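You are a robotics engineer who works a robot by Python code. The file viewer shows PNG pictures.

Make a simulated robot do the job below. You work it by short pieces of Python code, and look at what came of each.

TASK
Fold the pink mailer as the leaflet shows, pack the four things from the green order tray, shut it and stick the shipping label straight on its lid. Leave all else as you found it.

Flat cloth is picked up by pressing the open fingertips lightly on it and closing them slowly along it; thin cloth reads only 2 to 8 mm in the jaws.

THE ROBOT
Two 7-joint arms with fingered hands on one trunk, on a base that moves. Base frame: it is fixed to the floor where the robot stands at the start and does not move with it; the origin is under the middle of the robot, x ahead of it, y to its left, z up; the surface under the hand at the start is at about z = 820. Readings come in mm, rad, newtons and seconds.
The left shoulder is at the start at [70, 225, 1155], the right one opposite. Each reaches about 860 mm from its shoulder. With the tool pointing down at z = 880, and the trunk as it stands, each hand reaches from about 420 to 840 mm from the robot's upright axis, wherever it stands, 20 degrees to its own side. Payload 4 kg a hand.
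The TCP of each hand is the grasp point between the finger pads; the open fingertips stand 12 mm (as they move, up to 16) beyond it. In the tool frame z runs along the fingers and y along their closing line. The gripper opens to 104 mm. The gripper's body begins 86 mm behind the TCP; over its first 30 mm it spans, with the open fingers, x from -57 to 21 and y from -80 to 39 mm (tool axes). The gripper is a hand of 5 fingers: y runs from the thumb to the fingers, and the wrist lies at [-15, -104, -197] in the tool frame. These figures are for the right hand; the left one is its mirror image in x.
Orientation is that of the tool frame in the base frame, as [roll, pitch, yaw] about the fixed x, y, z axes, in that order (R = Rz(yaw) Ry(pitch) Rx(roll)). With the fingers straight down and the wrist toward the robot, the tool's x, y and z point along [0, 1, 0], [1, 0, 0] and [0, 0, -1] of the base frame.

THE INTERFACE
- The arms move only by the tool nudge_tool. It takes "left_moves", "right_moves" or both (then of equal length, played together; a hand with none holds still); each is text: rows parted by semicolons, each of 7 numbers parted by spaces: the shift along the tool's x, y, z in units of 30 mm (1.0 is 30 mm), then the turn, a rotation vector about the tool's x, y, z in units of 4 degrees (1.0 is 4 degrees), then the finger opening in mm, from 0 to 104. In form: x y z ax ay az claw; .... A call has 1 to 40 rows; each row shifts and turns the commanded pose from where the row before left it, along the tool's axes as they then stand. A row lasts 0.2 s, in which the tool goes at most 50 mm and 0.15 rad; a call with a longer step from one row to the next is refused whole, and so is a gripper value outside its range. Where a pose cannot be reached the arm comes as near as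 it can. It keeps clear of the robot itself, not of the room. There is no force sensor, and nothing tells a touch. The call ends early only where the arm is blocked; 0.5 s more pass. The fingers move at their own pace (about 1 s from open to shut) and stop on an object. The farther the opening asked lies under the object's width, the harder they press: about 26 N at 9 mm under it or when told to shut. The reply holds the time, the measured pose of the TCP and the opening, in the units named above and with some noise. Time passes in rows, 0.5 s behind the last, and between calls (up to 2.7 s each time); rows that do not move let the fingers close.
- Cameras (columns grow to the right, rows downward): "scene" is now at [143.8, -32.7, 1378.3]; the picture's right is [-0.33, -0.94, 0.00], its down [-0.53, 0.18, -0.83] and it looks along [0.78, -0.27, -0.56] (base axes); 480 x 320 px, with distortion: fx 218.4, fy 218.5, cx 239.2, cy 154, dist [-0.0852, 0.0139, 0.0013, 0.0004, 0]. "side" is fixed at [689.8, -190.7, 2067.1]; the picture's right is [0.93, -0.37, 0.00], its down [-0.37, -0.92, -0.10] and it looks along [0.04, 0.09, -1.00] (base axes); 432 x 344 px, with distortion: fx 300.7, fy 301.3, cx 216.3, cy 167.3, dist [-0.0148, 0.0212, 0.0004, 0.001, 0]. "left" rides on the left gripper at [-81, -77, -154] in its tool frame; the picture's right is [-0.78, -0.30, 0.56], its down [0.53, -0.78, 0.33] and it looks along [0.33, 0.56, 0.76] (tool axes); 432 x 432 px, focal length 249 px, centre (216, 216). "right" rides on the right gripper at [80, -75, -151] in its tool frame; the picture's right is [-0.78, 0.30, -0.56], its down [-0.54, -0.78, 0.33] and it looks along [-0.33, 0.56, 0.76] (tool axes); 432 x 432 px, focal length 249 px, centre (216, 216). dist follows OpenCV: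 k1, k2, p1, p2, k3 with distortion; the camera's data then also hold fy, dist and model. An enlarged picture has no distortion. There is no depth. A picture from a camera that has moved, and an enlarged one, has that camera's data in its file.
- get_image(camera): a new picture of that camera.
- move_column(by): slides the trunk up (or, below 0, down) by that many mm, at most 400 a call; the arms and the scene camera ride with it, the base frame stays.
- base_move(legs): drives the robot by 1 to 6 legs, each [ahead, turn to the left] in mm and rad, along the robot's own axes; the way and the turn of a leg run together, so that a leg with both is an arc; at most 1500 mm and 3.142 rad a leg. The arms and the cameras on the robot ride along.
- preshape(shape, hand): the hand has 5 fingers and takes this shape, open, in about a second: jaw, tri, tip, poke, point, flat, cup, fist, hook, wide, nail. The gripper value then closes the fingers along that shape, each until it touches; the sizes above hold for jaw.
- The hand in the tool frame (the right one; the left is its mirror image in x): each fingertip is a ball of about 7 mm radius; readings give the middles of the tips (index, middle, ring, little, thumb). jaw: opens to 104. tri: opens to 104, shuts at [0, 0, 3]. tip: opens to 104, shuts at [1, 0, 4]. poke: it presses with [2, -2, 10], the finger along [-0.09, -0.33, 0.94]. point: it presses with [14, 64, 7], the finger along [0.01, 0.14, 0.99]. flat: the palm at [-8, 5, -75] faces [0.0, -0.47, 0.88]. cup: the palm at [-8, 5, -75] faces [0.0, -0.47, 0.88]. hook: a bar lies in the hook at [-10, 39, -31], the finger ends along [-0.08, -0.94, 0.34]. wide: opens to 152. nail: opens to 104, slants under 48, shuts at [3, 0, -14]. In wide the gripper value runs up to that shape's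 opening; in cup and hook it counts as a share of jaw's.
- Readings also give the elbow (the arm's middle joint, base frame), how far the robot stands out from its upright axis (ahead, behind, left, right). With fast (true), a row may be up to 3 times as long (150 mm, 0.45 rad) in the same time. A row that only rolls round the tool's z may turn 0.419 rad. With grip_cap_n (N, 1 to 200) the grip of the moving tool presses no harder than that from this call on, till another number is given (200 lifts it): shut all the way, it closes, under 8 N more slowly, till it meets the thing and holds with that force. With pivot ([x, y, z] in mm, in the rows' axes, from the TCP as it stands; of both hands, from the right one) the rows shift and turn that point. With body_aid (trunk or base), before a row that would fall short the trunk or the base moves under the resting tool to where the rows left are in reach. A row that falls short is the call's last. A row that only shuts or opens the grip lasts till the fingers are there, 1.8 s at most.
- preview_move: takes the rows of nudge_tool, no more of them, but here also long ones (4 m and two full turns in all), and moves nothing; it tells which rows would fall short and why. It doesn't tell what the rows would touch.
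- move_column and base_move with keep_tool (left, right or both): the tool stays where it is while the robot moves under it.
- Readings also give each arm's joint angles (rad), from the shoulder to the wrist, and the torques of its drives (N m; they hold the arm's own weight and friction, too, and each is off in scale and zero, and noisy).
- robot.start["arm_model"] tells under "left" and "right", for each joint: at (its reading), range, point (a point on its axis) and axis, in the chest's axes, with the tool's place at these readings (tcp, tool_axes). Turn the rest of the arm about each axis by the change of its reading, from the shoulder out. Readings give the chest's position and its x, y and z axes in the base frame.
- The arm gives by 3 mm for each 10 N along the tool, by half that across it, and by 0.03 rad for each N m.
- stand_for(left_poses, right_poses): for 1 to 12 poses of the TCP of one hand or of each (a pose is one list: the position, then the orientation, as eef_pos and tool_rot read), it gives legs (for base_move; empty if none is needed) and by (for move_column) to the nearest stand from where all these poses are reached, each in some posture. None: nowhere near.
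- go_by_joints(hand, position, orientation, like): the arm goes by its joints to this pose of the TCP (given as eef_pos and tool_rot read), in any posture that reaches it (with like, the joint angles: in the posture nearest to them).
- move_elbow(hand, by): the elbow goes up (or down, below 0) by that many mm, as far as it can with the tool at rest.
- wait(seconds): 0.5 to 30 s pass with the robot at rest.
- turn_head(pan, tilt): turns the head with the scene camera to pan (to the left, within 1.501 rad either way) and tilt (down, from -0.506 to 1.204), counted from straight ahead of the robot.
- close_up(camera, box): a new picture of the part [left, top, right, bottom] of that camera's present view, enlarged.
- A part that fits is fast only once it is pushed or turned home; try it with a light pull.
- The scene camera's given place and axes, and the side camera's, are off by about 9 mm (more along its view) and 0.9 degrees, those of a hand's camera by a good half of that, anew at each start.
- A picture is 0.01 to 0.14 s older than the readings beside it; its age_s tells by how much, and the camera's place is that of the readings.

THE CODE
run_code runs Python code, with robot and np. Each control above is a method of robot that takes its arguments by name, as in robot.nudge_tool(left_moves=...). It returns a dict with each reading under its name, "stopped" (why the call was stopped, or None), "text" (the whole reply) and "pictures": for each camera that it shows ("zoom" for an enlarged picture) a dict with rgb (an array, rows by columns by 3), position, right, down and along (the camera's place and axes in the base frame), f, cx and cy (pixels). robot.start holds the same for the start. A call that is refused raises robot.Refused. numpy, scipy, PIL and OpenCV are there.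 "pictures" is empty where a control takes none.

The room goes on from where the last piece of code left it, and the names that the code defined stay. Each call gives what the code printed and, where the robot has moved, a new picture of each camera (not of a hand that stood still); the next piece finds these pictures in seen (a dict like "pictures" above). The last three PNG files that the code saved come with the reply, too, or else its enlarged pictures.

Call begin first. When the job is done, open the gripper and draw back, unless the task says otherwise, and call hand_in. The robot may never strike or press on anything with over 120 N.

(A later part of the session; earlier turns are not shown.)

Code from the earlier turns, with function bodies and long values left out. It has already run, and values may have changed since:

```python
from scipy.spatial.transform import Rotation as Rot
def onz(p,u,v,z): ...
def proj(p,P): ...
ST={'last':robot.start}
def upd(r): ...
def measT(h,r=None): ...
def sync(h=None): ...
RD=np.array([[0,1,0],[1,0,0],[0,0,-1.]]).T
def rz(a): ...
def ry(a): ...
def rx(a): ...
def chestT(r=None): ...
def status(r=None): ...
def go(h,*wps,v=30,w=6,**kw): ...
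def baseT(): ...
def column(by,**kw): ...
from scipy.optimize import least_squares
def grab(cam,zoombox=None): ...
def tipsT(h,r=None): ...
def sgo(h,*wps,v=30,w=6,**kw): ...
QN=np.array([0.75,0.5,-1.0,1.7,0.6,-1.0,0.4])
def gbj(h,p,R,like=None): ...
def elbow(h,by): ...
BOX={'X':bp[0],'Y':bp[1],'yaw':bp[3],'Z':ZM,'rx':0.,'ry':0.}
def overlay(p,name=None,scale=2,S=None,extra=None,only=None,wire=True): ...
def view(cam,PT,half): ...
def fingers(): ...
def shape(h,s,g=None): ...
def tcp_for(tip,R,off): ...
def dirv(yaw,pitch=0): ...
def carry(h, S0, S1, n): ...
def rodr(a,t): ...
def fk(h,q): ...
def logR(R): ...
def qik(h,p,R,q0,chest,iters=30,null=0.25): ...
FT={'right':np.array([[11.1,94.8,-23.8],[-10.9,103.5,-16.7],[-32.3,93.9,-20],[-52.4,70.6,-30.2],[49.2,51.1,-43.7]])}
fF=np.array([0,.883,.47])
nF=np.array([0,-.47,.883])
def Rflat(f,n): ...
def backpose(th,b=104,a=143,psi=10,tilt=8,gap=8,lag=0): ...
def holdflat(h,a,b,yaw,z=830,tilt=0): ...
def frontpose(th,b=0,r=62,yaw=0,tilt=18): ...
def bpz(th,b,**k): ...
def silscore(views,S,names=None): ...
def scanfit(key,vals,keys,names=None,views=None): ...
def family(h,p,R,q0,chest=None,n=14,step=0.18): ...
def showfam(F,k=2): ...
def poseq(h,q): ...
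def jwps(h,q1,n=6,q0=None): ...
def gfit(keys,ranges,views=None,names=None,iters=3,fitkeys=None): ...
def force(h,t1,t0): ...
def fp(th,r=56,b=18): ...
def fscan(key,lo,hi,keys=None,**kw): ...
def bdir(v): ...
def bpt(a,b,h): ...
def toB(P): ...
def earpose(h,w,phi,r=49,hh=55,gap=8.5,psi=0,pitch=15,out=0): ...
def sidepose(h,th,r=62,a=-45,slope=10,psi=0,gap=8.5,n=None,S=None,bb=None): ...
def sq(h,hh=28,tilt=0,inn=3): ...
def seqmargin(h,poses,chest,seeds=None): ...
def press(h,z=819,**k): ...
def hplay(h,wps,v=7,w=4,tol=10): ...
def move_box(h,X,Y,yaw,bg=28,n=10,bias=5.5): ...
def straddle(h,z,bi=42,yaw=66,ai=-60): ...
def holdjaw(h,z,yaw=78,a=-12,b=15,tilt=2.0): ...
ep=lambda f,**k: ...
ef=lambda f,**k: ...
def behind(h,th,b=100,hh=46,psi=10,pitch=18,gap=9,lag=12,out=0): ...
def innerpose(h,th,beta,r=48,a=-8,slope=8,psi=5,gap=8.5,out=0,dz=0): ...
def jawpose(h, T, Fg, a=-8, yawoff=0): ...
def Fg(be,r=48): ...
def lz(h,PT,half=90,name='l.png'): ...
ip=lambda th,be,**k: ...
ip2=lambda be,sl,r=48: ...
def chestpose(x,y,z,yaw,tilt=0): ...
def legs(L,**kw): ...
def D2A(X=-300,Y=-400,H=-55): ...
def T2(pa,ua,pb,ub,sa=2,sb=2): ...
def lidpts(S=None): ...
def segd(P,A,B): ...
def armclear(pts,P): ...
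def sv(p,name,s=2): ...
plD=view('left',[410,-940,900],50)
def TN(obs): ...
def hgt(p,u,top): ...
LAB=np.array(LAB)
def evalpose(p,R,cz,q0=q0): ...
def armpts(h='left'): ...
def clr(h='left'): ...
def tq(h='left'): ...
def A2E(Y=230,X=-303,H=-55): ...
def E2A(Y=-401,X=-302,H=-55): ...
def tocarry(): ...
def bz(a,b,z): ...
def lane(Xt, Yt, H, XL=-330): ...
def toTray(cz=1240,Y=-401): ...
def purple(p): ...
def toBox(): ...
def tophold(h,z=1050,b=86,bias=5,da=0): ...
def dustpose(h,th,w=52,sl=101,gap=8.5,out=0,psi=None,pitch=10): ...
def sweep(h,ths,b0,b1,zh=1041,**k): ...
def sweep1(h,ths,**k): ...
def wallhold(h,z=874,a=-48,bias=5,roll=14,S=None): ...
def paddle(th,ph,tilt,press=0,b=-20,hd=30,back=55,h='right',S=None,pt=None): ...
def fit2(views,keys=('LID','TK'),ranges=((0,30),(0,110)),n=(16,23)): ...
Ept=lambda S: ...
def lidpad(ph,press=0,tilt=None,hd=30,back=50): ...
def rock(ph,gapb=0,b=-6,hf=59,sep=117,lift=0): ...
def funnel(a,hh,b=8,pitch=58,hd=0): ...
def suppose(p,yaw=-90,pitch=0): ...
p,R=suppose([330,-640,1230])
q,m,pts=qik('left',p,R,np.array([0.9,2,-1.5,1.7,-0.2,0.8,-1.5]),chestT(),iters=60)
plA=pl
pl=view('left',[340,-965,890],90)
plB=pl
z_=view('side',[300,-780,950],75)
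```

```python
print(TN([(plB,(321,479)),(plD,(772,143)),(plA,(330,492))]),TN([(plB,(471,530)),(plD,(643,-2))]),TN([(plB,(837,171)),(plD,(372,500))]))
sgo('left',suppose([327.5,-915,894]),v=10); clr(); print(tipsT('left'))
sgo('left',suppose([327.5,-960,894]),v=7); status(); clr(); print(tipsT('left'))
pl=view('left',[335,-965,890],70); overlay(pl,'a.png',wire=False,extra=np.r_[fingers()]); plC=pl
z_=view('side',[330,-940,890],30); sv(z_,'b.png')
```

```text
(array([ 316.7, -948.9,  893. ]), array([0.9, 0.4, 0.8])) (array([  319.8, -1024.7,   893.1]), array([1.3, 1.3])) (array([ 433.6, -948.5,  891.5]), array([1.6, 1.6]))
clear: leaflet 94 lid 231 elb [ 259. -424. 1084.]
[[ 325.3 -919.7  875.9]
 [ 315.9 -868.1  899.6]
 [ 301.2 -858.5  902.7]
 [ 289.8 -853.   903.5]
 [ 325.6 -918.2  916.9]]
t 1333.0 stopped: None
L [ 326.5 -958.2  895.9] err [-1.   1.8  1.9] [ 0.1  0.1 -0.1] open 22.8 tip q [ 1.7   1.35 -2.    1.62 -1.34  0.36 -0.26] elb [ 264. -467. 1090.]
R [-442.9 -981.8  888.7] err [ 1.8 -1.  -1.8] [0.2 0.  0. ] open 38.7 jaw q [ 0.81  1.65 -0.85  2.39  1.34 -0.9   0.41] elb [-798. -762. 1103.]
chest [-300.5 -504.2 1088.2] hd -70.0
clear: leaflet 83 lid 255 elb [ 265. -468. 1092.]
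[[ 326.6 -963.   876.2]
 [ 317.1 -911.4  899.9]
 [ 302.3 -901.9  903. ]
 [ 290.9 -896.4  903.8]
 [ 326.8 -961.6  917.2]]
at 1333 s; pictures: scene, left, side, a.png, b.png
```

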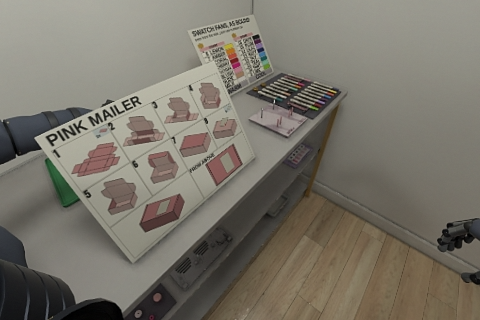

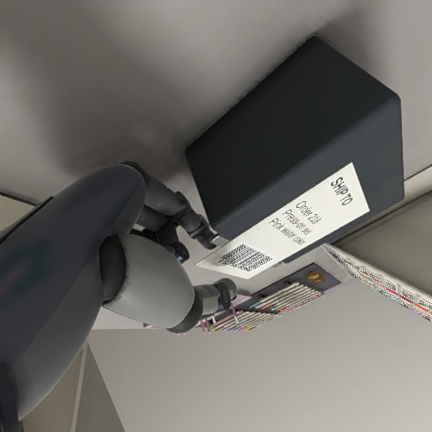

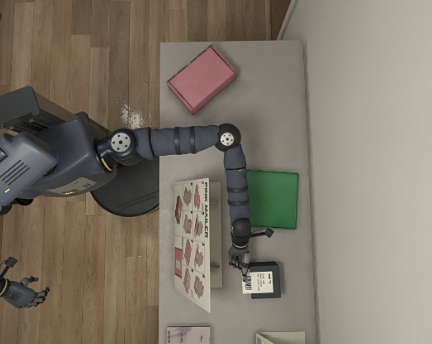

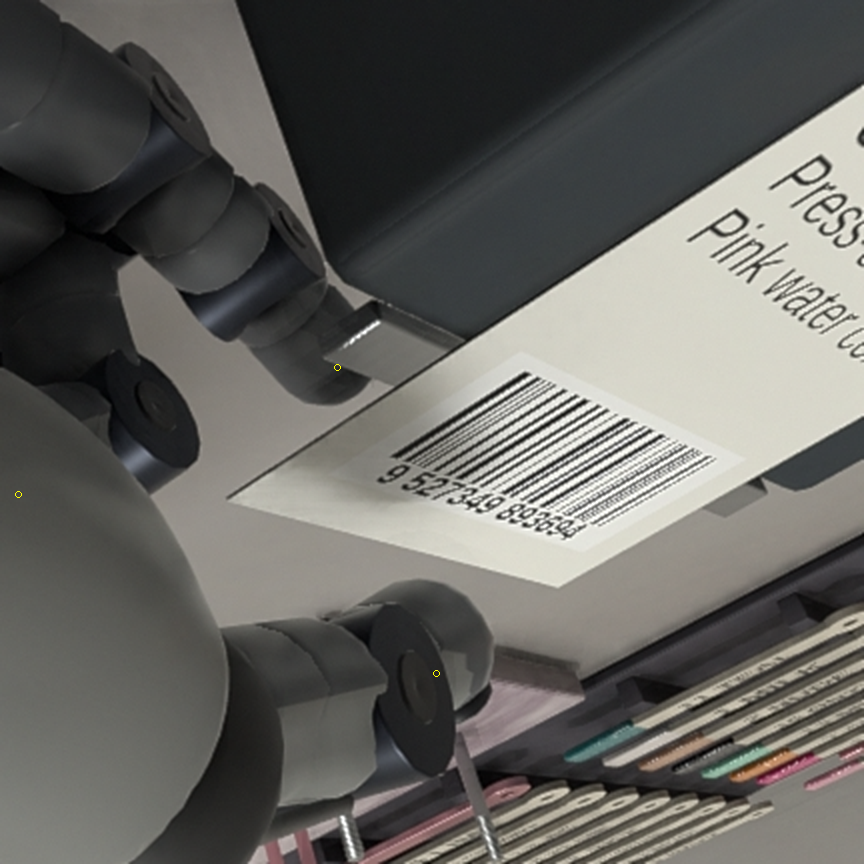

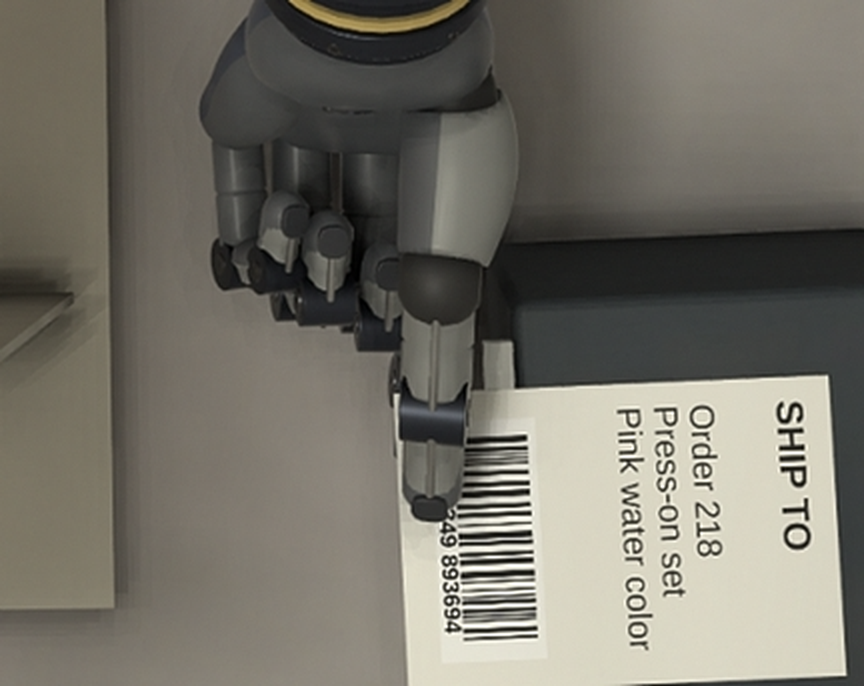

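```python
sgo('left',suppose([328.5,-960.5,891]),v=4); go('left',(None,None,8)); print(tipsT('left')[[0,4]])
go('left',(None,None,0),grip_cap_n=10); print(ST['last']['left_opening'],tipsT('left')[[0,4]]); t0=tq()
pl=view('left',[360,-975,890],110); overlay(pl,'a.png',wire=False,extra=np.r_[fingers()])
sgo('left',suppose([318,-960.5,895]),v=2.5); print(force('left',tq(),t0),tipsT('left')[[0,4]])
pl=view('left',[360,-975,890],110); overlay(pl,'b.png',wire=False,extra=np.r_[fingers()])
z_=view('side',[370,-970,890],30); sv(z_,'c.png')
```

```text
[[ 327.3 -963.6  881.6]
 [ 326.4 -961.5  904.3]]
0.1 [[ 329.4 -961.1  890.2]
 [ 327.2 -962.   901.3]]
[-0.5  2.9 -1. ] [[ 319.4 -962.7  891.9]
 [ 318.1 -963.9  901. ]]
at 1337 s; pictures: scene, left, side, a.png, b.png, c.png
```

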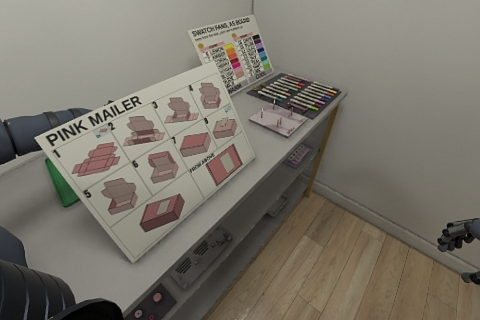

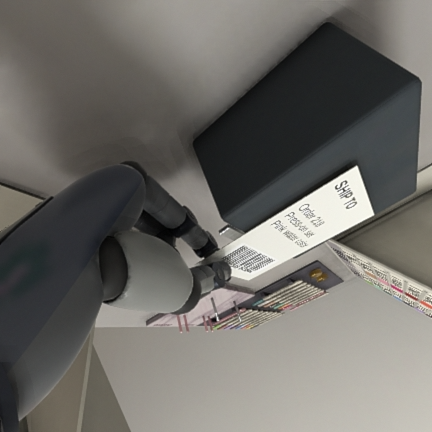

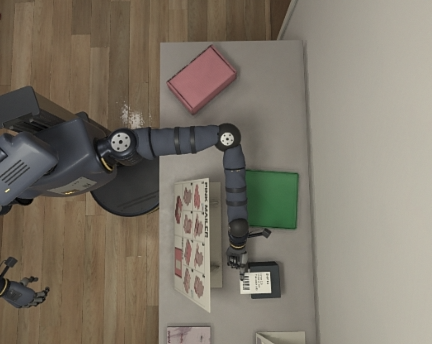

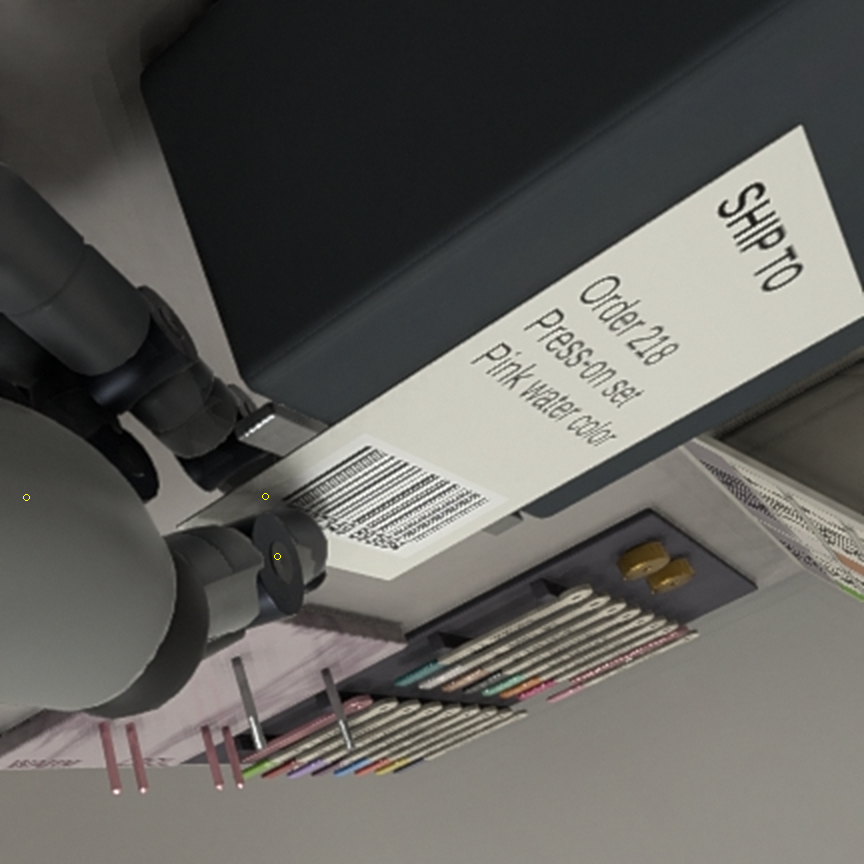

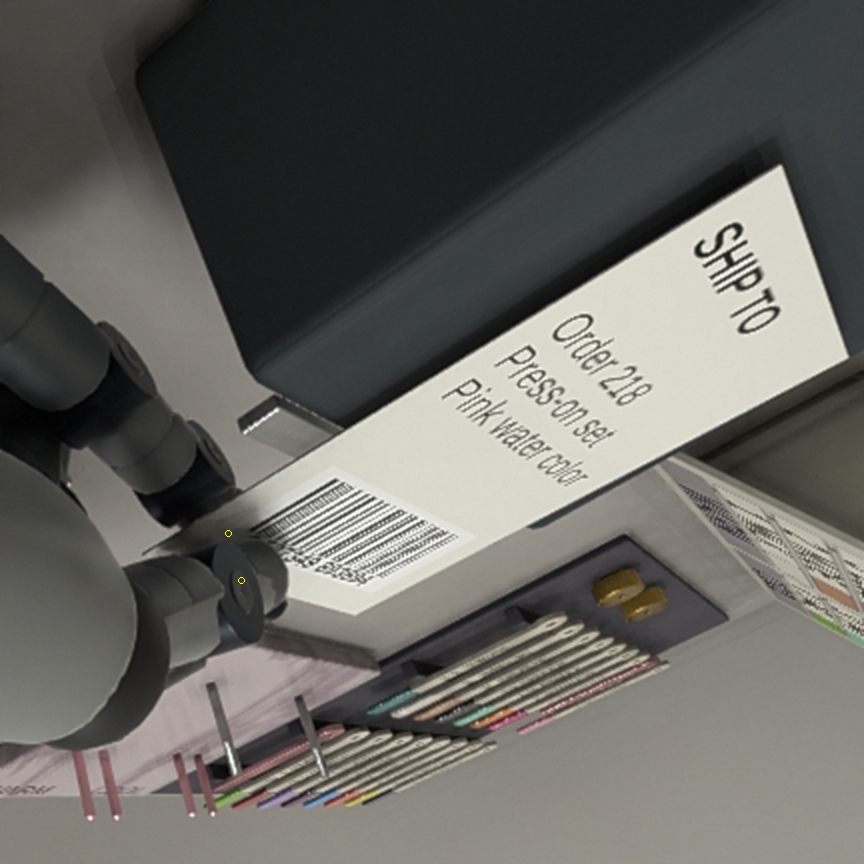

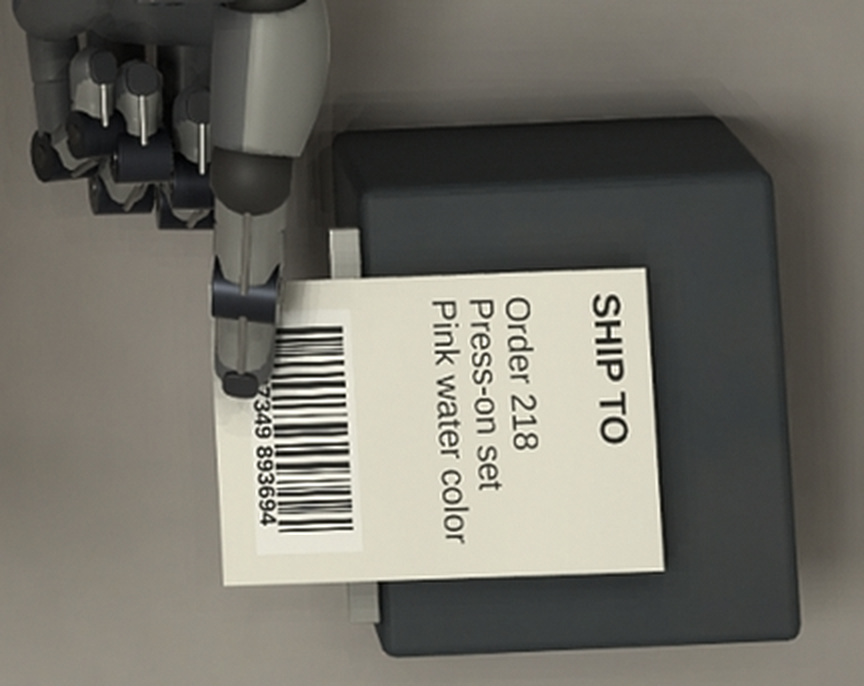

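```python
sgo('left',suppose([325,-955,925]),v=6); sgo('left',suppose([345,-860,945]),suppose([380,-740,960]),v=12); clr()
pl=view('left',measT('left')[0]+[45,-20,0],120); overlay(pl,'a.png',wire=False,extra=np.r_[fingers()]); pm0=measT('left')
upd(robot.wait(seconds=10))
pl_=view('left',measT('left')[0]+[45,-20,0],120); overlay(pl_,'b.png',wire=False,extra=np.r_[fingers()]); pm1=measT('left')
zs=view('side',measT('left')[0]+[45,-20,0],30); sv(zs,'c.png'); print(tipsT('left')[[0,4]],pm1[0])
```

```text
clear: leaflet 166 lid 143 elb [ 190. -287. 1039.]
[[ 383.3 -742.9  958.2]
 [ 381.5 -743.5  967.3]] [ 381.5 -740.7  960.2]
at 1353 s; pictures: scene, left, side, a.png, b.png, c.png
```

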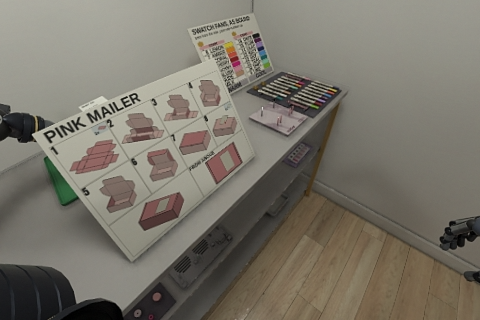

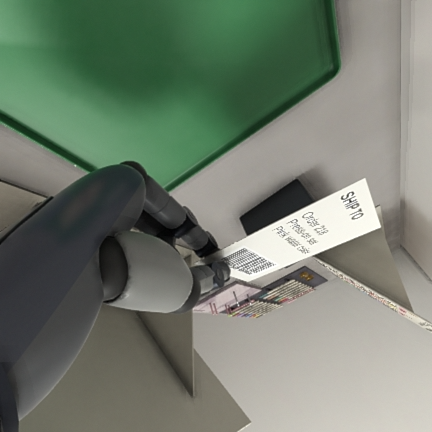

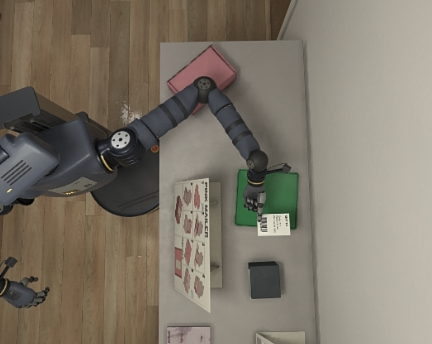

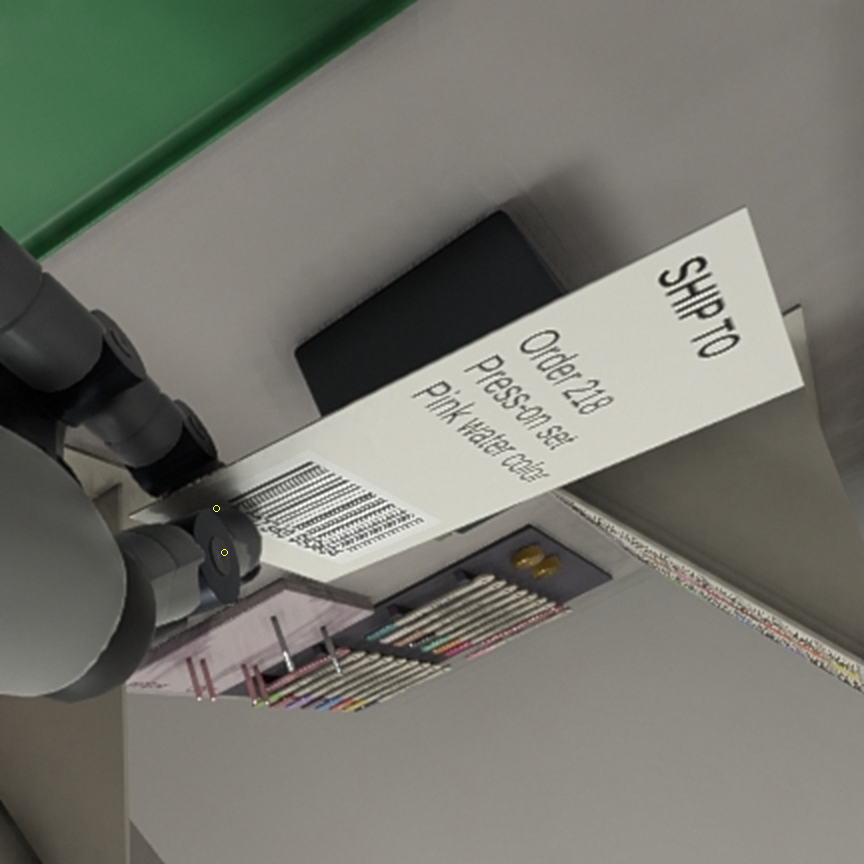

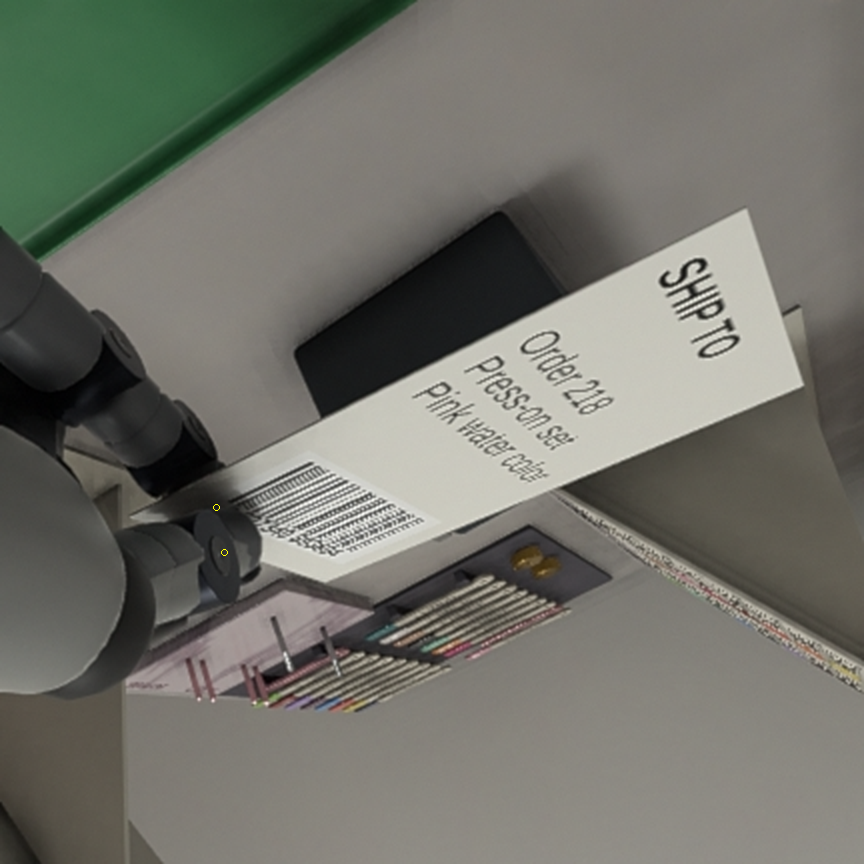

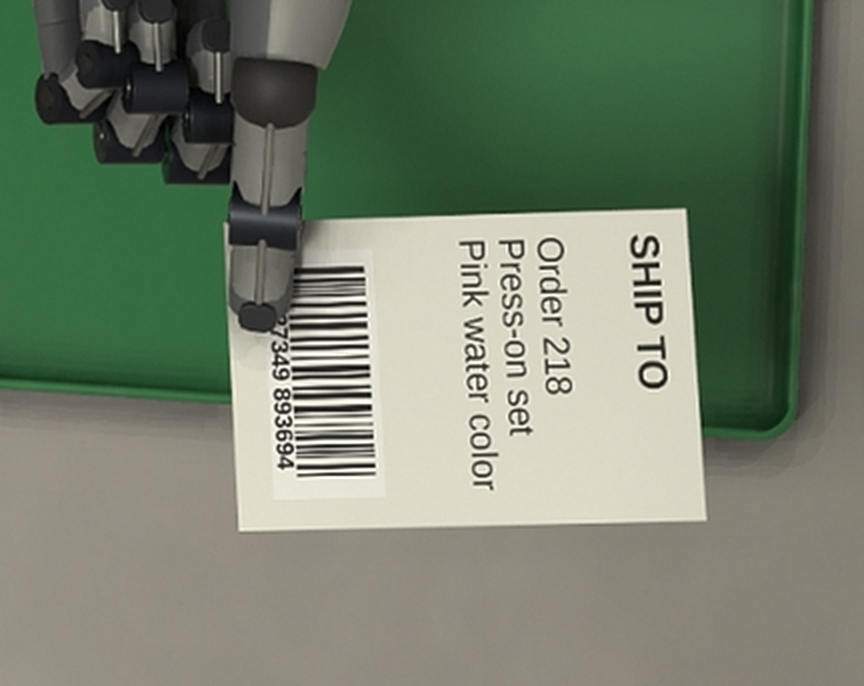

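```python
LW,LL=76.5,116.0
LC=np.array([[-LL/2,LW/2,0],[LL/2,LW/2,0],[LL/2,-LW/2,0],[-LL/2,-LW/2,0]])  # x toward SHIP TO, y left
def fitlab(obs,R0,t0_):
    def f(x):
        R=Rot.from_rotvec(x[:3]).as_matrix()@R0; P=LC@R.T+x[3:]
        return np.concatenate([(proj(p,P[i])[0]-(np.array(u)/2-.5))*np.linalg.norm(P[i]-p['position'])/p['f']*w for p,i,u,w in obs])
    s=least_squares(f,np.r_[0,0,0,t0_]); return Rot.from_rotvec(s.x[:3]).as_matrix()@R0,s.x[3:],np.round(np.abs(s.fun).max(),2)
obs=[(pl_,i,u,1) for i,u in enumerate([(131,513),(747,208),(803,384),(325,581)])]
Rl_,tl_,e=fitlab(obs,np.eye(3),pm1[0]+[48,-24,5]); print(Rot.from_matrix(Rl_).as_euler('xyz',degrees=True),tl_,e)
print([onz(zs,u[0]/2-.5,u[1]/2-.5,z) for u,z in zip([(223,222),(686,209),(707,520),(239,531)],(LC@Rl_.T+tl_)[:,2])]); print(LC@Rl_.T+tl_)
LREL=(pm1[1].T@Rl_,pm1[1].T@(tl_-pm1[0])); print(LREL)
column(1380-chestT()[0][2]); sgo('left',suppose([320,-760,1235]),v=20); clr(); status()
```

```text
[-2.9 -6.2  1. ] [ 431.9 -763.6  966.2] 0.14
[array([ 374.6, -729.6,  958. ]), array([ 489.5, -727.5,  970.5]), array([ 490.8, -803.9,  974.3]), array([ 375.9, -806.4,  961.8])]
[[ 373.8 -726.4  958. ]
 [ 489.1 -724.4  970.5]
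 [ 490.1 -800.8  974.3]
 [ 374.8 -802.8  961.8]]
(array([[-1. ,  0. ,  0.1],
       [-0.1,  0.1, -1. ],
       [-0. , -1. , -0. ]]), array([-50.5,  -6. ,  22.7]))
clear: leaflet 272 lid 444 elb [ 183. -276. 1340.]
t 1358.7 stopped: None
L [ 319.  -760.6 1236.3] err [-1.  -0.6  1.3] [ 0.1 -0.  -0.3] open 0.1 tip q [ 1.85  2.02 -1.87  2.01 -1.29  0.73 -0.53] elb [ 183. -278. 1337.]
R [-444.  -981.3 1188.3] err [0.3 0.6 0.6] [0. 0. 0.] open 38.7 jaw q [ 0.78  1.65 -0.79  2.38  1.36 -0.92  0.41] elb [-798. -762. 1400.]
chest [-299.  -503.8 1381.1] hd -70.0
at 1359 s; pictures: scene, right, left, side
```

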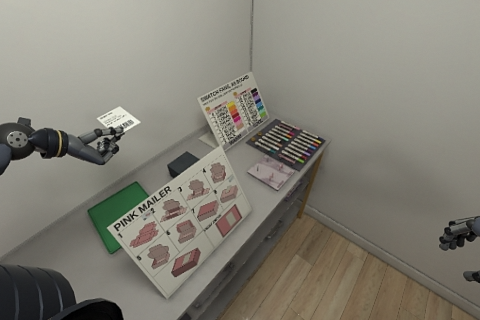

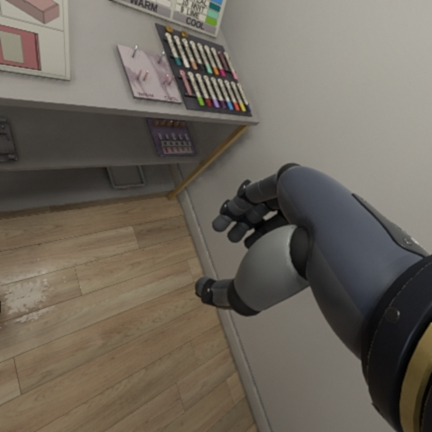

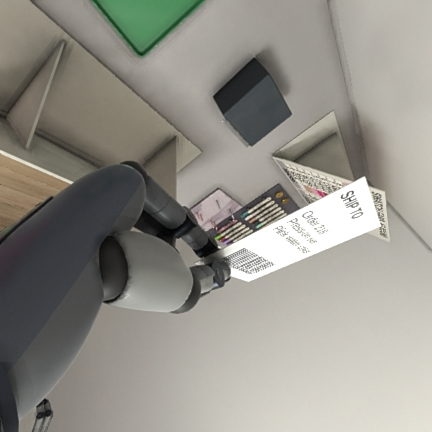

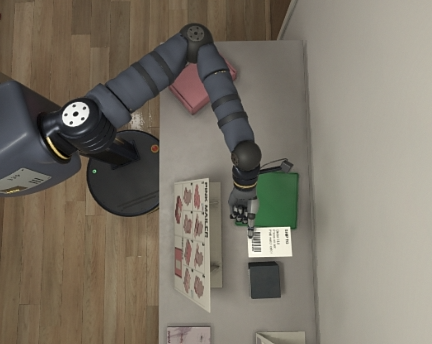

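```python
status()
print(baseT(), chestT() if callable(chestT) else chestT)
print(LREL, LC)
```

```text
t 1358.7 stopped: None
L [ 319.  -760.6 1236.3] err [-1.  -0.6  1.3] [ 0.1 -0.  -0.3] open 0.1 tip q [ 1.85  2.02 -1.87  2.01 -1.29  0.73 -0.53] elb [ 183. -278. 1337.]
R [-444.  -981.3 1188.3] err [0.3 0.6 0.6] [0. 0. 0.] open 38.7 jaw q [ 0.78  1.65 -0.79  2.38  1.36 -0.92  0.41] elb [-798. -762. 1400.]
chest [-299.  -503.8 1381.1] hd -70.0
(np.float64(-305.2250110908079), np.float64(-503.52690355592347), np.float64(-70.15758520531396)) (array([-299. , -503.8, 1381.1]), array([[ 0.3,  0.9, -0. ],
       [-0.9,  0.3, -0. ],
       [ 0. ,  0. ,  1. ]]))
(array([[-1. ,  0. ,  0.1],
       [-0.1,  0.1, -1. ],
       [-0. , -1. , -0. ]]), array([-50.5,  -6. ,  22.7])) [[-58.   38.2   0. ]
 [ 58.   38.2   0. ]
 [ 58.  -38.2   0. ]
 [-58.  -38.2   0. ]]
at 1359 s; pictures: none, as the robot has not moved
```

```python
print(FT, fF, nF)
p=grab('side'); sv(p,'side_full.png')
p=grab('scene'); sv(p,'scene_full.png')
p=grab('left'); sv(p,'left_full.png')
```

```text
{'right': array([[ 11.1,  94.8, -23.8],
       [-10.9, 103.5, -16.7],
       [-32.3,  93.9, -20. ],
       [-52.4,  70.6, -30.2],
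       [ 49.2,  51.1, -43.7]]), 'left': array([[-11.4,  95.8, -24.7],
       [  9. , 106. , -19. ],
       [ 33. ,  97.7, -24.7],
       [ 54.5,  77.1, -36. ],
       [-43. ,  55.7, -47.5]])} [0.  0.9 0.5] [ 0.  -0.5  0.9]
at 1359 s; pictures: side_full.png, scene_full.png, left_full.png
```

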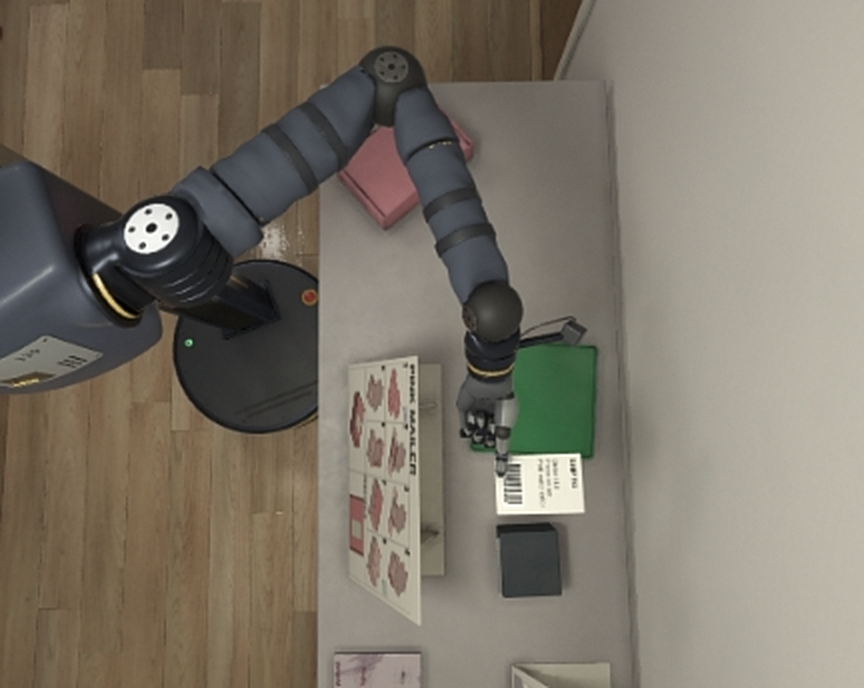

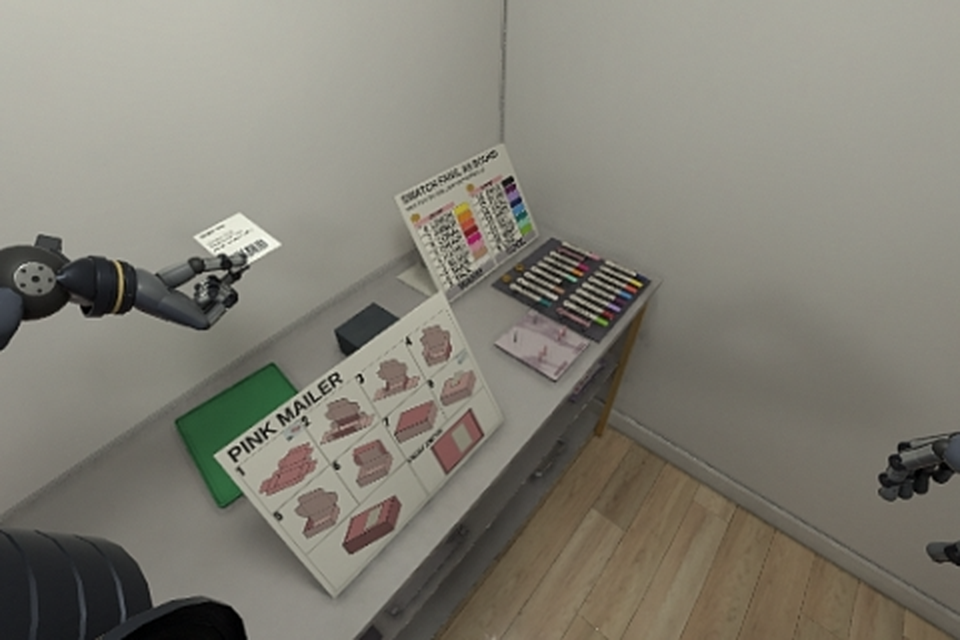

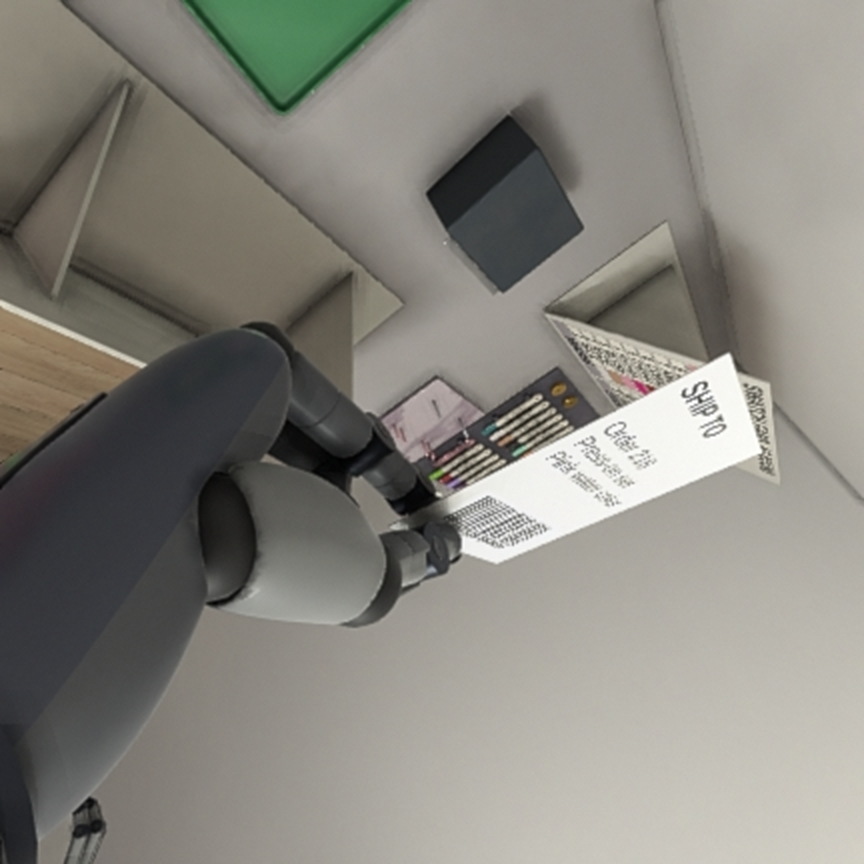

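```python
AT,BT=-0.3,-20.9
def lidz(a): return 897.5+(a-77)*(897.5-892.3)/154.
def labpose(tilt,dz=0,da=0,db=0,dyaw=0):
    # label with right long edge on the lid, tilted by `tilt` about that edge
    sl=np.degrees(np.arctan((897.5-892.3)/154.))
    Rl=rz(BOX['yaw']+dyaw)@ry(-sl)@rx(tilt)
    e=bz(AT+da,BT-38.25+db,lidz(AT)+dz); return Rl,e+Rl@np.array([0,38.25,0])
def toolfor(Rl,cl):
    R=Rl@LREL[0].T; return cl-R@LREL[1],R
print(ry(-2)@np.array([1,0,0]), rx(19)@np.array([0,1,0]))
p,R=toolfor(*labpose(19)); print(p,toB(p),R)
def holdR(a,b,dz,yawrel=90,pitch=35):
    f=dirv(BOX['yaw']+yawrel,pitch); n=dirv(BOX['yaw']+yawrel,pitch+90); R=Rflat(f,n)
    return tcp_for(bz(a,b,lidz(a)+7+dz),R,FT['right'][1]),R
qL=np.array(ST['last']['left_joint angles']); qR=np.array(ST['last']['right_joint angles'])
Lp=[toolfor(*labpose(6,dz=150)),toolfor(*labpose(19,dz=40)),toolfor(*labpose(19)),toolfor(*labpose(24)),toolfor(*labpose(19,db=60,dz=15))]
res=[]
for (bx,by) in [(-304,185),(-304,100),(-320,0),(-304,260),(-250,300),(-330,-100)]:
  for H in [-70,-55,-40]:
    for cz in [1200,1280,1360]:
        C=rz(H); c=np.array([bx,by,cz])+C@np.array([8,0,0])
        m,qs,ms=seqmargin('left',Lp,(c,C),seeds=[qL])
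        out=[]
        for yr in (90,60,30):
            Rp=[holdR(-35,-50,60,yr),holdR(-35,-50,0,yr),holdR(45,10,0,yr),holdR(-45,10,0,yr),holdR(45,-50,0,yr)]
            m2,qs2,ms2=seqmargin('right',Rp,(c,C),seeds=[qR,QN]); out.append(round(m2,2))
        print(bx,by,H,cz,round(m,2),np.round(qs[2],2).tolist(),out)
```

```text
[1. 0. 0.] [0.  0.9 0.3]
[ 141.2 -142.9  914. ] [-51.4  -0.7  91.5] [[-0.7  0.2 -0.7]
 [ 0.7  0.3 -0.6]
 [ 0.1 -0.9 -0.4]]
-304 185 -70 1200 0.59 [1.3, 1.46, -1.65, 1.89, -1.2, 0.95, -0.96] [np.float64(-1.92), np.float64(-1.7), np.float64(-1.96)]
-304 185 -70 1280 0.65 [1.14, 1.36, -1.69, 1.77, -1.19, 0.77, -1.08] [np.float64(-2.13), np.float64(-1.96), np.float64(-2.13)]
-304 185 -70 1360 0.68 [0.98, 1.22, -1.71, 1.58, -1.11, 0.64, -1.25] [np.float64(-2.75), np.float64(-2.78), np.float64(-2.43)]
-304 185 -55 1200 0.78 [1.4, 1.02, -1.69, 1.7, -1.2, 1.01, -0.94] [np.float64(-0.46), np.float64(0.12), np.float64(0.03)]
-304 185 -55 1280 0.73 [1.25, 0.95, -1.72, 1.58, -1.22, 0.88, -1.05] [np.float64(-0.99), np.float64(0.09), np.float64(0.01)]
-304 185 -55 1360 0.66 [1.11, 0.85, -1.74, 1.39, -1.17, 0.78, -1.21] [np.float64(-1.95), np.float64(0.01), np.float64(-0.3)]
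-304 185 -40 1200 0.57 [1.43, 0.59, -1.71, 1.44, -1.14, 1.07, -1.03] [np.float64(0.42), np.float64(0.49), np.float64(0.37)]
-304 185 -40 1280 0.52 [1.28, 0.54, -1.72, 1.31, -1.19, 1.0, -1.13] [np.float64(0.37), np.float64(0.47), np.float64(0.36)]
-304 185 -40 1360 0.44 [1.13, 0.44, -1.71, 1.1, -1.19, 0.94, -1.29] [np.float64(0.26), np.float64(0.41), np.float64(0.31)]
-304 100 -70 1200 0.41 [1.23, 1.71, -1.66, 2.05, -1.17, 0.92, -1.09] [np.float64(-2.41), np.float64(-1.77), np.float64(-2.36)]
-304 100 -70 1280 0.51 [1.06, 1.58, -1.73, 1.93, -1.16, 0.7, -1.21] [np.float64(-2.2), np.float64(-1.95), np.float64(-2.46)]
-304 100 -70 1360 0.62 [0.87, 1.42, -1.73, 1.74, -1.05, 0.55, -1.39] [np.float64(-2.28), np.float64(-2.26), np.float64(-2.64)]
-304 100 -55 1200 0.56 [1.34, 1.28, -1.67, 1.91, -1.23, 1.01, -0.99] [np.float64(-0.16), np.float64(0.06), np.float64(-0.58)]
-304 100 -55 1280 0.64 [1.18, 1.19, -1.71, 1.79, -1.26, 0.85, -1.1] [np.float64(-0.5), np.float64(0.04), np.float64(-0.66)]
-304 100 -55 1360 0.67 [1.03, 1.08, -1.73, 1.61, -1.23, 0.73, -1.24] [np.float64(-1.13), np.float64(-0.1), np.float64(-0.89)]
-304 100 -40 1200 0.78 [1.42, 0.85, -1.72, 1.7, -1.19, 1.06, -1.03] [np.float64(0.4), np.float64(0.36), np.float64(0.17)]
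-304 100 -40 1280 0.73 [1.27, 0.79, -1.74, 1.57, -1.24, 0.95, -1.13] [np.float64(0.35), np.float64(0.39), np.float64(0.19)]
-304 100 -40 1360 0.67 [1.12, 0.7, -1.75, 1.39, -1.23, 0.87, -1.27] [np.float64(0.28), np.float64(0.34), np.float64(0.19)]
-320 0 -70 1200 0.35 [1.16, 1.99, -1.71, 2.1, -1.05, 0.92, -1.41] [np.float64(-2.71), np.float64(-2.48), np.float64(-3.34)]
-320 0 -70 1280 0.47 [1.01, 1.81, -1.83, 1.98, -0.99, 0.68, -1.56] [np.float64(-2.88), np.float64(-2.59), np.float64(-3.36)]
-320 0 -70 1360 0.51 [0.81, 1.6, -1.85, 1.79, -0.76, 0.49, -1.82] [np.float64(-2.96), np.float64(-2.78), np.float64(-3.41)]
-320 0 -55 1200 0.44 [1.27, 1.57, -1.65, 2.02, -1.17, 1.04, -1.21] [np.float64(-0.85), np.float64(-0.78), np.float64(-2.07)]
-320 0 -55 1280 0.55 [1.1, 1.46, -1.71, 1.9, -1.19, 0.85, -1.32] [np.float64(-1.08), np.float64(-0.88), np.float64(-1.95)]
-320 0 -55 1360 0.66 [0.92, 1.31, -1.71, 1.71, -1.14, 0.7, -1.46] [np.float64(-1.49), np.float64(-1.11), np.float64(-2.07)]
-320 0 -40 1200 0.61 [1.39, 1.14, -1.7, 1.85, -1.18, 1.1, -1.16] [np.float64(0.25), np.float64(0.15), np.float64(-0.74)]
-320 0 -40 1280 0.71 [1.22, 1.06, -1.72, 1.73, -1.23, 0.97, -1.26] [np.float64(0.22), np.float64(0.16), np.float64(-0.57)]
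-320 0 -40 1360 0.65 [1.07, 0.96, -1.74, 1.55, -1.22, 0.87, -1.4] [np.float64(0.16), np.float64(0.15), np.float64(-0.49)]
-304 260 -70 1200 0.79 [1.36, 1.24, -1.66, 1.69, -1.18, 0.97, -0.92] [np.float64(-4.57), np.float64(-2.06), np.float64(-1.84)]
-304 260 -70 1280 0.75 [1.2, 1.15, -1.69, 1.57, -1.16, 0.83, -1.05] [np.float64(-4.1), np.float64(-2.85), np.float64(-2.09)]
-304 260 -70 1360 0.67 [1.06, 1.03, -1.71, 1.38, -1.07, 0.71, -1.22] [np.float64(-2.93), np.float64(-1.83), np.float64(-2.08)]
-304 260 -55 1200 0.78 [1.42, 0.8, -1.7, 1.45, -1.15, 1.03, -0.96] [np.float64(-1.98), np.float64(0.12), np.float64(0.1)]
-304 260 -55 1280 0.72 [1.28, 0.73, -1.72, 1.33, -1.15, 0.93, -1.08] [np.float64(-2.07), np.float64(0.07), np.float64(0.06)]
-304 260 -55 1360 0.63 [1.13, 0.63, -1.72, 1.12, -1.11, 0.86, -1.25] [np.float64(-2.21), np.float64(-0.36), np.float64(-0.07)]
-304 260 -40 1200 0.33 [1.41, 0.35, -1.67, 1.12, -1.12, 1.14, -1.08] [np.float64(0.38), np.float64(0.55), np.float64(0.47)]
-304 260 -40 1280 0.28 [1.27, 0.29, -1.66, 0.97, -1.16, 1.08, -1.21] [np.float64(0.29), np.float64(0.5), np.float64(0.44)]
-304 260 -40 1360 0.16 [1.12, 0.16, -1.64, 0.69, -1.15, 1.05, -1.4] [np.float64(0.03), np.float64(0.42), np.float64(0.38)]
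-250 300 -70 1200 0.74 [1.38, 1.1, -1.67, 1.71, -1.27, 0.92, -0.74] [np.float64(-3.34), np.float64(-1.13), np.float64(-0.75)]
-250 300 -70 1280 0.75 [1.23, 1.02, -1.7, 1.59, -1.27, 0.78, -0.85] [np.float64(-2.83), np.float64(-1.54), np.float64(-1.02)]
-250 300 -70 1360 0.69 [1.09, 0.91, -1.73, 1.4, -1.2, 0.67, -1.01] [np.float64(-2.93), np.float64(-2.75), np.float64(-1.5)]
-250 300 -55 1200 0.64 [1.42, 0.67, -1.69, 1.46, -1.22, 0.98, -0.81] [np.float64(-0.73), np.float64(0.29), np.float64(0.28)]
-250 300 -55 1280 0.59 [1.27, 0.61, -1.71, 1.33, -1.24, 0.89, -0.93] [np.float64(-0.26), np.float64(0.24), np.float64(0.25)]
-250 300 -55 1360 0.5 [1.13, 0.51, -1.7, 1.12, -1.21, 0.82, -1.09] [np.float64(-1.41), np.float64(0.15), np.float64(0.18)]
-250 300 -40 1200 0.2 [1.39, 0.23, -1.64, 1.12, -1.19, 1.1, -0.96] [np.float64(0.54), np.float64(0.61), np.float64(0.38)]
-250 300 -40 1280 0.15 [1.25, 0.17, -1.64, 0.96, -1.24, 1.05, -1.08] [np.float64(0.46), np.float64(0.66), np.float64(0.44)]
-250 300 -40 1360 0.04 [1.1, 0.05, -1.61, 0.68, -1.24, 1.02, -1.29] [np.float64(0.3), np.float64(0.57), np.float64(0.55)]
-330 -100 -70 1200 0.19 [1.04, 2.21, -1.78, 2.07, -0.88, 0.94, -1.8] [np.float64(-3.23), np.float64(-3.35), np.float64(-4.44)]
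-330 -100 -70 1280 0.28 [0.97, 2.0, -1.97, 1.94, -0.79, 0.7, -1.96] [np.float64(-3.39), np.float64(-3.38), np.float64(-4.32)]
-330 -100 -70 1360 0.41 [0.86, 1.74, -2.09, 1.76, -0.43, 0.52, -2.3] [np.float64(-3.62), np.float64(-3.45), np.float64(-4.22)]
-330 -100 -55 1200 0.4 [1.17, 1.84, -1.65, 2.05, -1.08, 1.07, -1.5] [np.float64(-1.71), np.float64(-2.15), np.float64(-3.53)]
-330 -100 -55 1280 0.51 [1.04, 1.7, -1.77, 1.92, -1.06, 0.85, -1.63] [np.float64(-1.86), np.float64(-2.02), np.float64(-3.29)]
-330 -100 -55 1360 0.59 [0.84, 1.51, -1.77, 1.74, -0.95, 0.67, -1.79] [np.float64(-2.15), np.float64(-2.15), np.float64(-3.21)]
-330 -100 -40 1200 0.52 [1.33, 1.42, -1.68, 1.93, -1.16, 1.17, -1.36] [np.float64(0.02), np.float64(-0.83), np.float64(-2.37)]
-330 -100 -40 1280 0.63 [1.15, 1.32, -1.71, 1.81, -1.19, 1.0, -1.47] [np.float64(0.03), np.float64(-0.68), np.float64(-2.23)]
-330 -100 -40 1360 0.66 [0.99, 1.19, -1.72, 1.63, -1.17, 0.88, -1.6] [np.float64(-0.07), np.float64(-0.62), np.float64(-2.13)]
at 1359 s; pictures: none, as the robot has not moved
```

```python
x,y,h=baseT(); XL=-335
legs([((XL-x)/np.cos(np.radians(h)),0)]) if False else None
# reverse along a straight line to the lane end point
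Yl=165+(335-304)*np.tan(np.radians(40))
# first straight back a little (away from the table), then along the lane
legs([(-75,0)]); x,y,h=baseT()
ang=lambda x,y: np.degrees(np.arctan2(y-Yl,x-XL))
legs([(0,ang(x,y)-h)]); x,y,h=baseT(); a=ang(x,y)
legs([(0,a-h),(-np.hypot(XL-x,Yl-y),0)])
upd(robot.turn_head(pan=1.5,tilt=0.45)); sync(); status()
p=grab('scene'); sv(p,'scene_full.png')
```

```text
base [-327.7 -430.3  -70.1] None
base [-326.4 -432.5  -88.7] None
base [-332.1  186.3  -89.2] None
t 1367.3 stopped: None
L [ 166.5 -258.9 1236.3] err [0. 0. 0.] [0. 0. 0.] open 0.1 tip q [ 1.85  2.02 -1.87  2.01 -1.28  0.73 -0.53] elb [ 199.  241. 1336.]
R [-627.3 -216.1 1188.5] err [0. 0. 0.] [0. 0. 0.] open 38.4 jaw q [ 0.78  1.66 -0.79  2.38  1.37 -0.92  0.41] elb [-886.  110. 1402.]
chest [-331.4  185.5 1381.1] hd -89.3
at 1367 s; pictures: scene, right, left, side, scene_full.png
```

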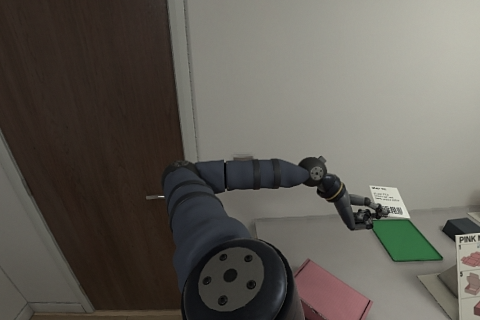

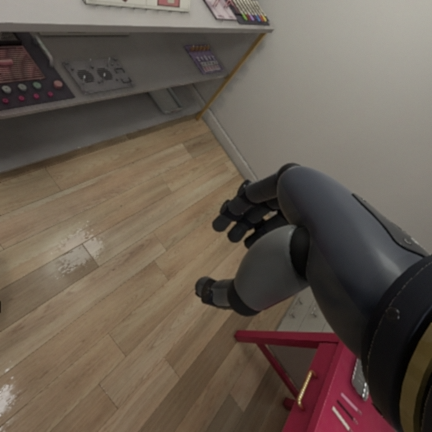

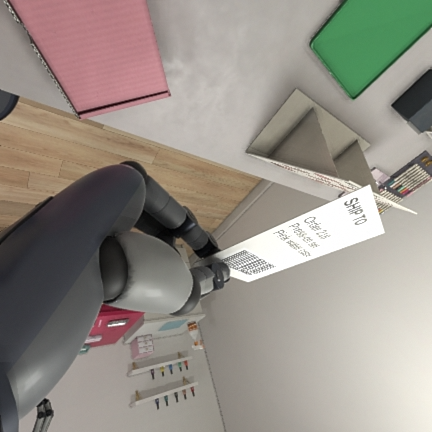

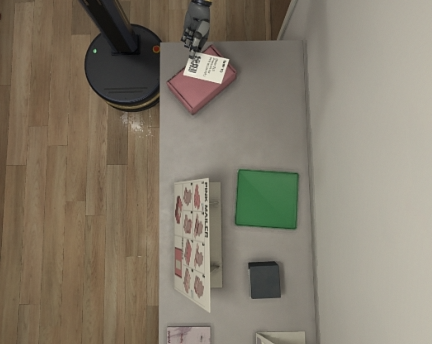

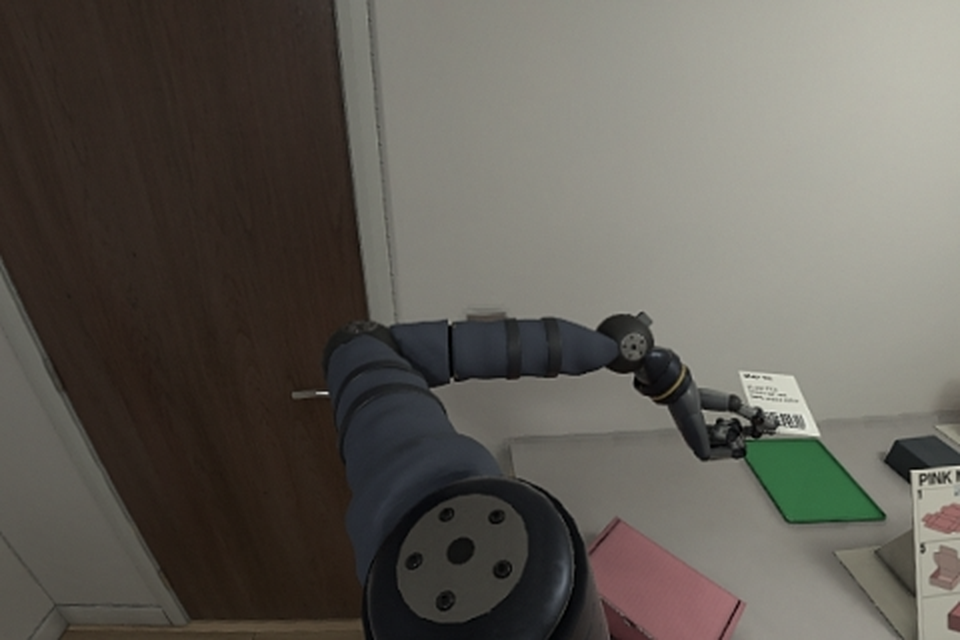

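```python
print('room corner',onz(p,27,305,0))
c,C=chestT(); hd=baseT()[2]
pt=c+rz(hd)@np.array([520,280,-150.])
pL,RL_=suppose(pt,yaw=hd-45,pitch=0)
sgo('left',(pL,RL_,0),v=25,w=4); status()
x,y,h=baseT(); legs([(0,-40-h)]); x,y,h=baseT()
d=(-304-x)/np.cos(np.radians(h)); legs([(d,0)])
upd(robot.turn_head(pan=0.1,tilt=0.95)); upd(robot.wait(seconds=1.0)); sync(); status()
```

```text
room corner [ 663.8 1658.3    0. ]
t 1370.3 stopped: None
L [ -45.4 -332.6 1232.6] err [-1.  -1.8  1.5] [-0.2  0.2  0.2] open 0.1 tip q [ 1.79  1.55 -1.94  2.09 -1.29  0.54 -0.45] elb [ 224.   94. 1380.]
R [-627.4 -216.3 1188.4] err [-0.  -0.2 -0.1] [0. 0. 0.] open 38.4 jaw q [ 0.78  1.66 -0.79  2.38  1.36 -0.91  0.41] elb [-888.  108. 1402.]
chest [-332.5  185.8 1381.7] hd -89.3
base [-328.2  183.7  -38.8] None
base [-306.5  166.7  -38.9] None
t 1377.5 stopped: None
L [ 274.9   57.9 1232.2] err [0. 0. 0.] [0. 0. 0.] open 0.1 tip q [ 1.78  1.54 -1.94  2.09 -1.29  0.54 -0.45] elb [ 118.  538. 1381.]
R [-186.3 -316.9 1187.9] err [0. 0. 0.] [0. 0. 0.] open 38.4 jaw q [ 0.78  1.65 -0.79  2.38  1.36 -0.91  0.41] elb [-605. -310. 1402.]
chest [-308.4  167.4 1382.5] hd -38.9
at 1377 s; pictures: scene, right, left, side
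```

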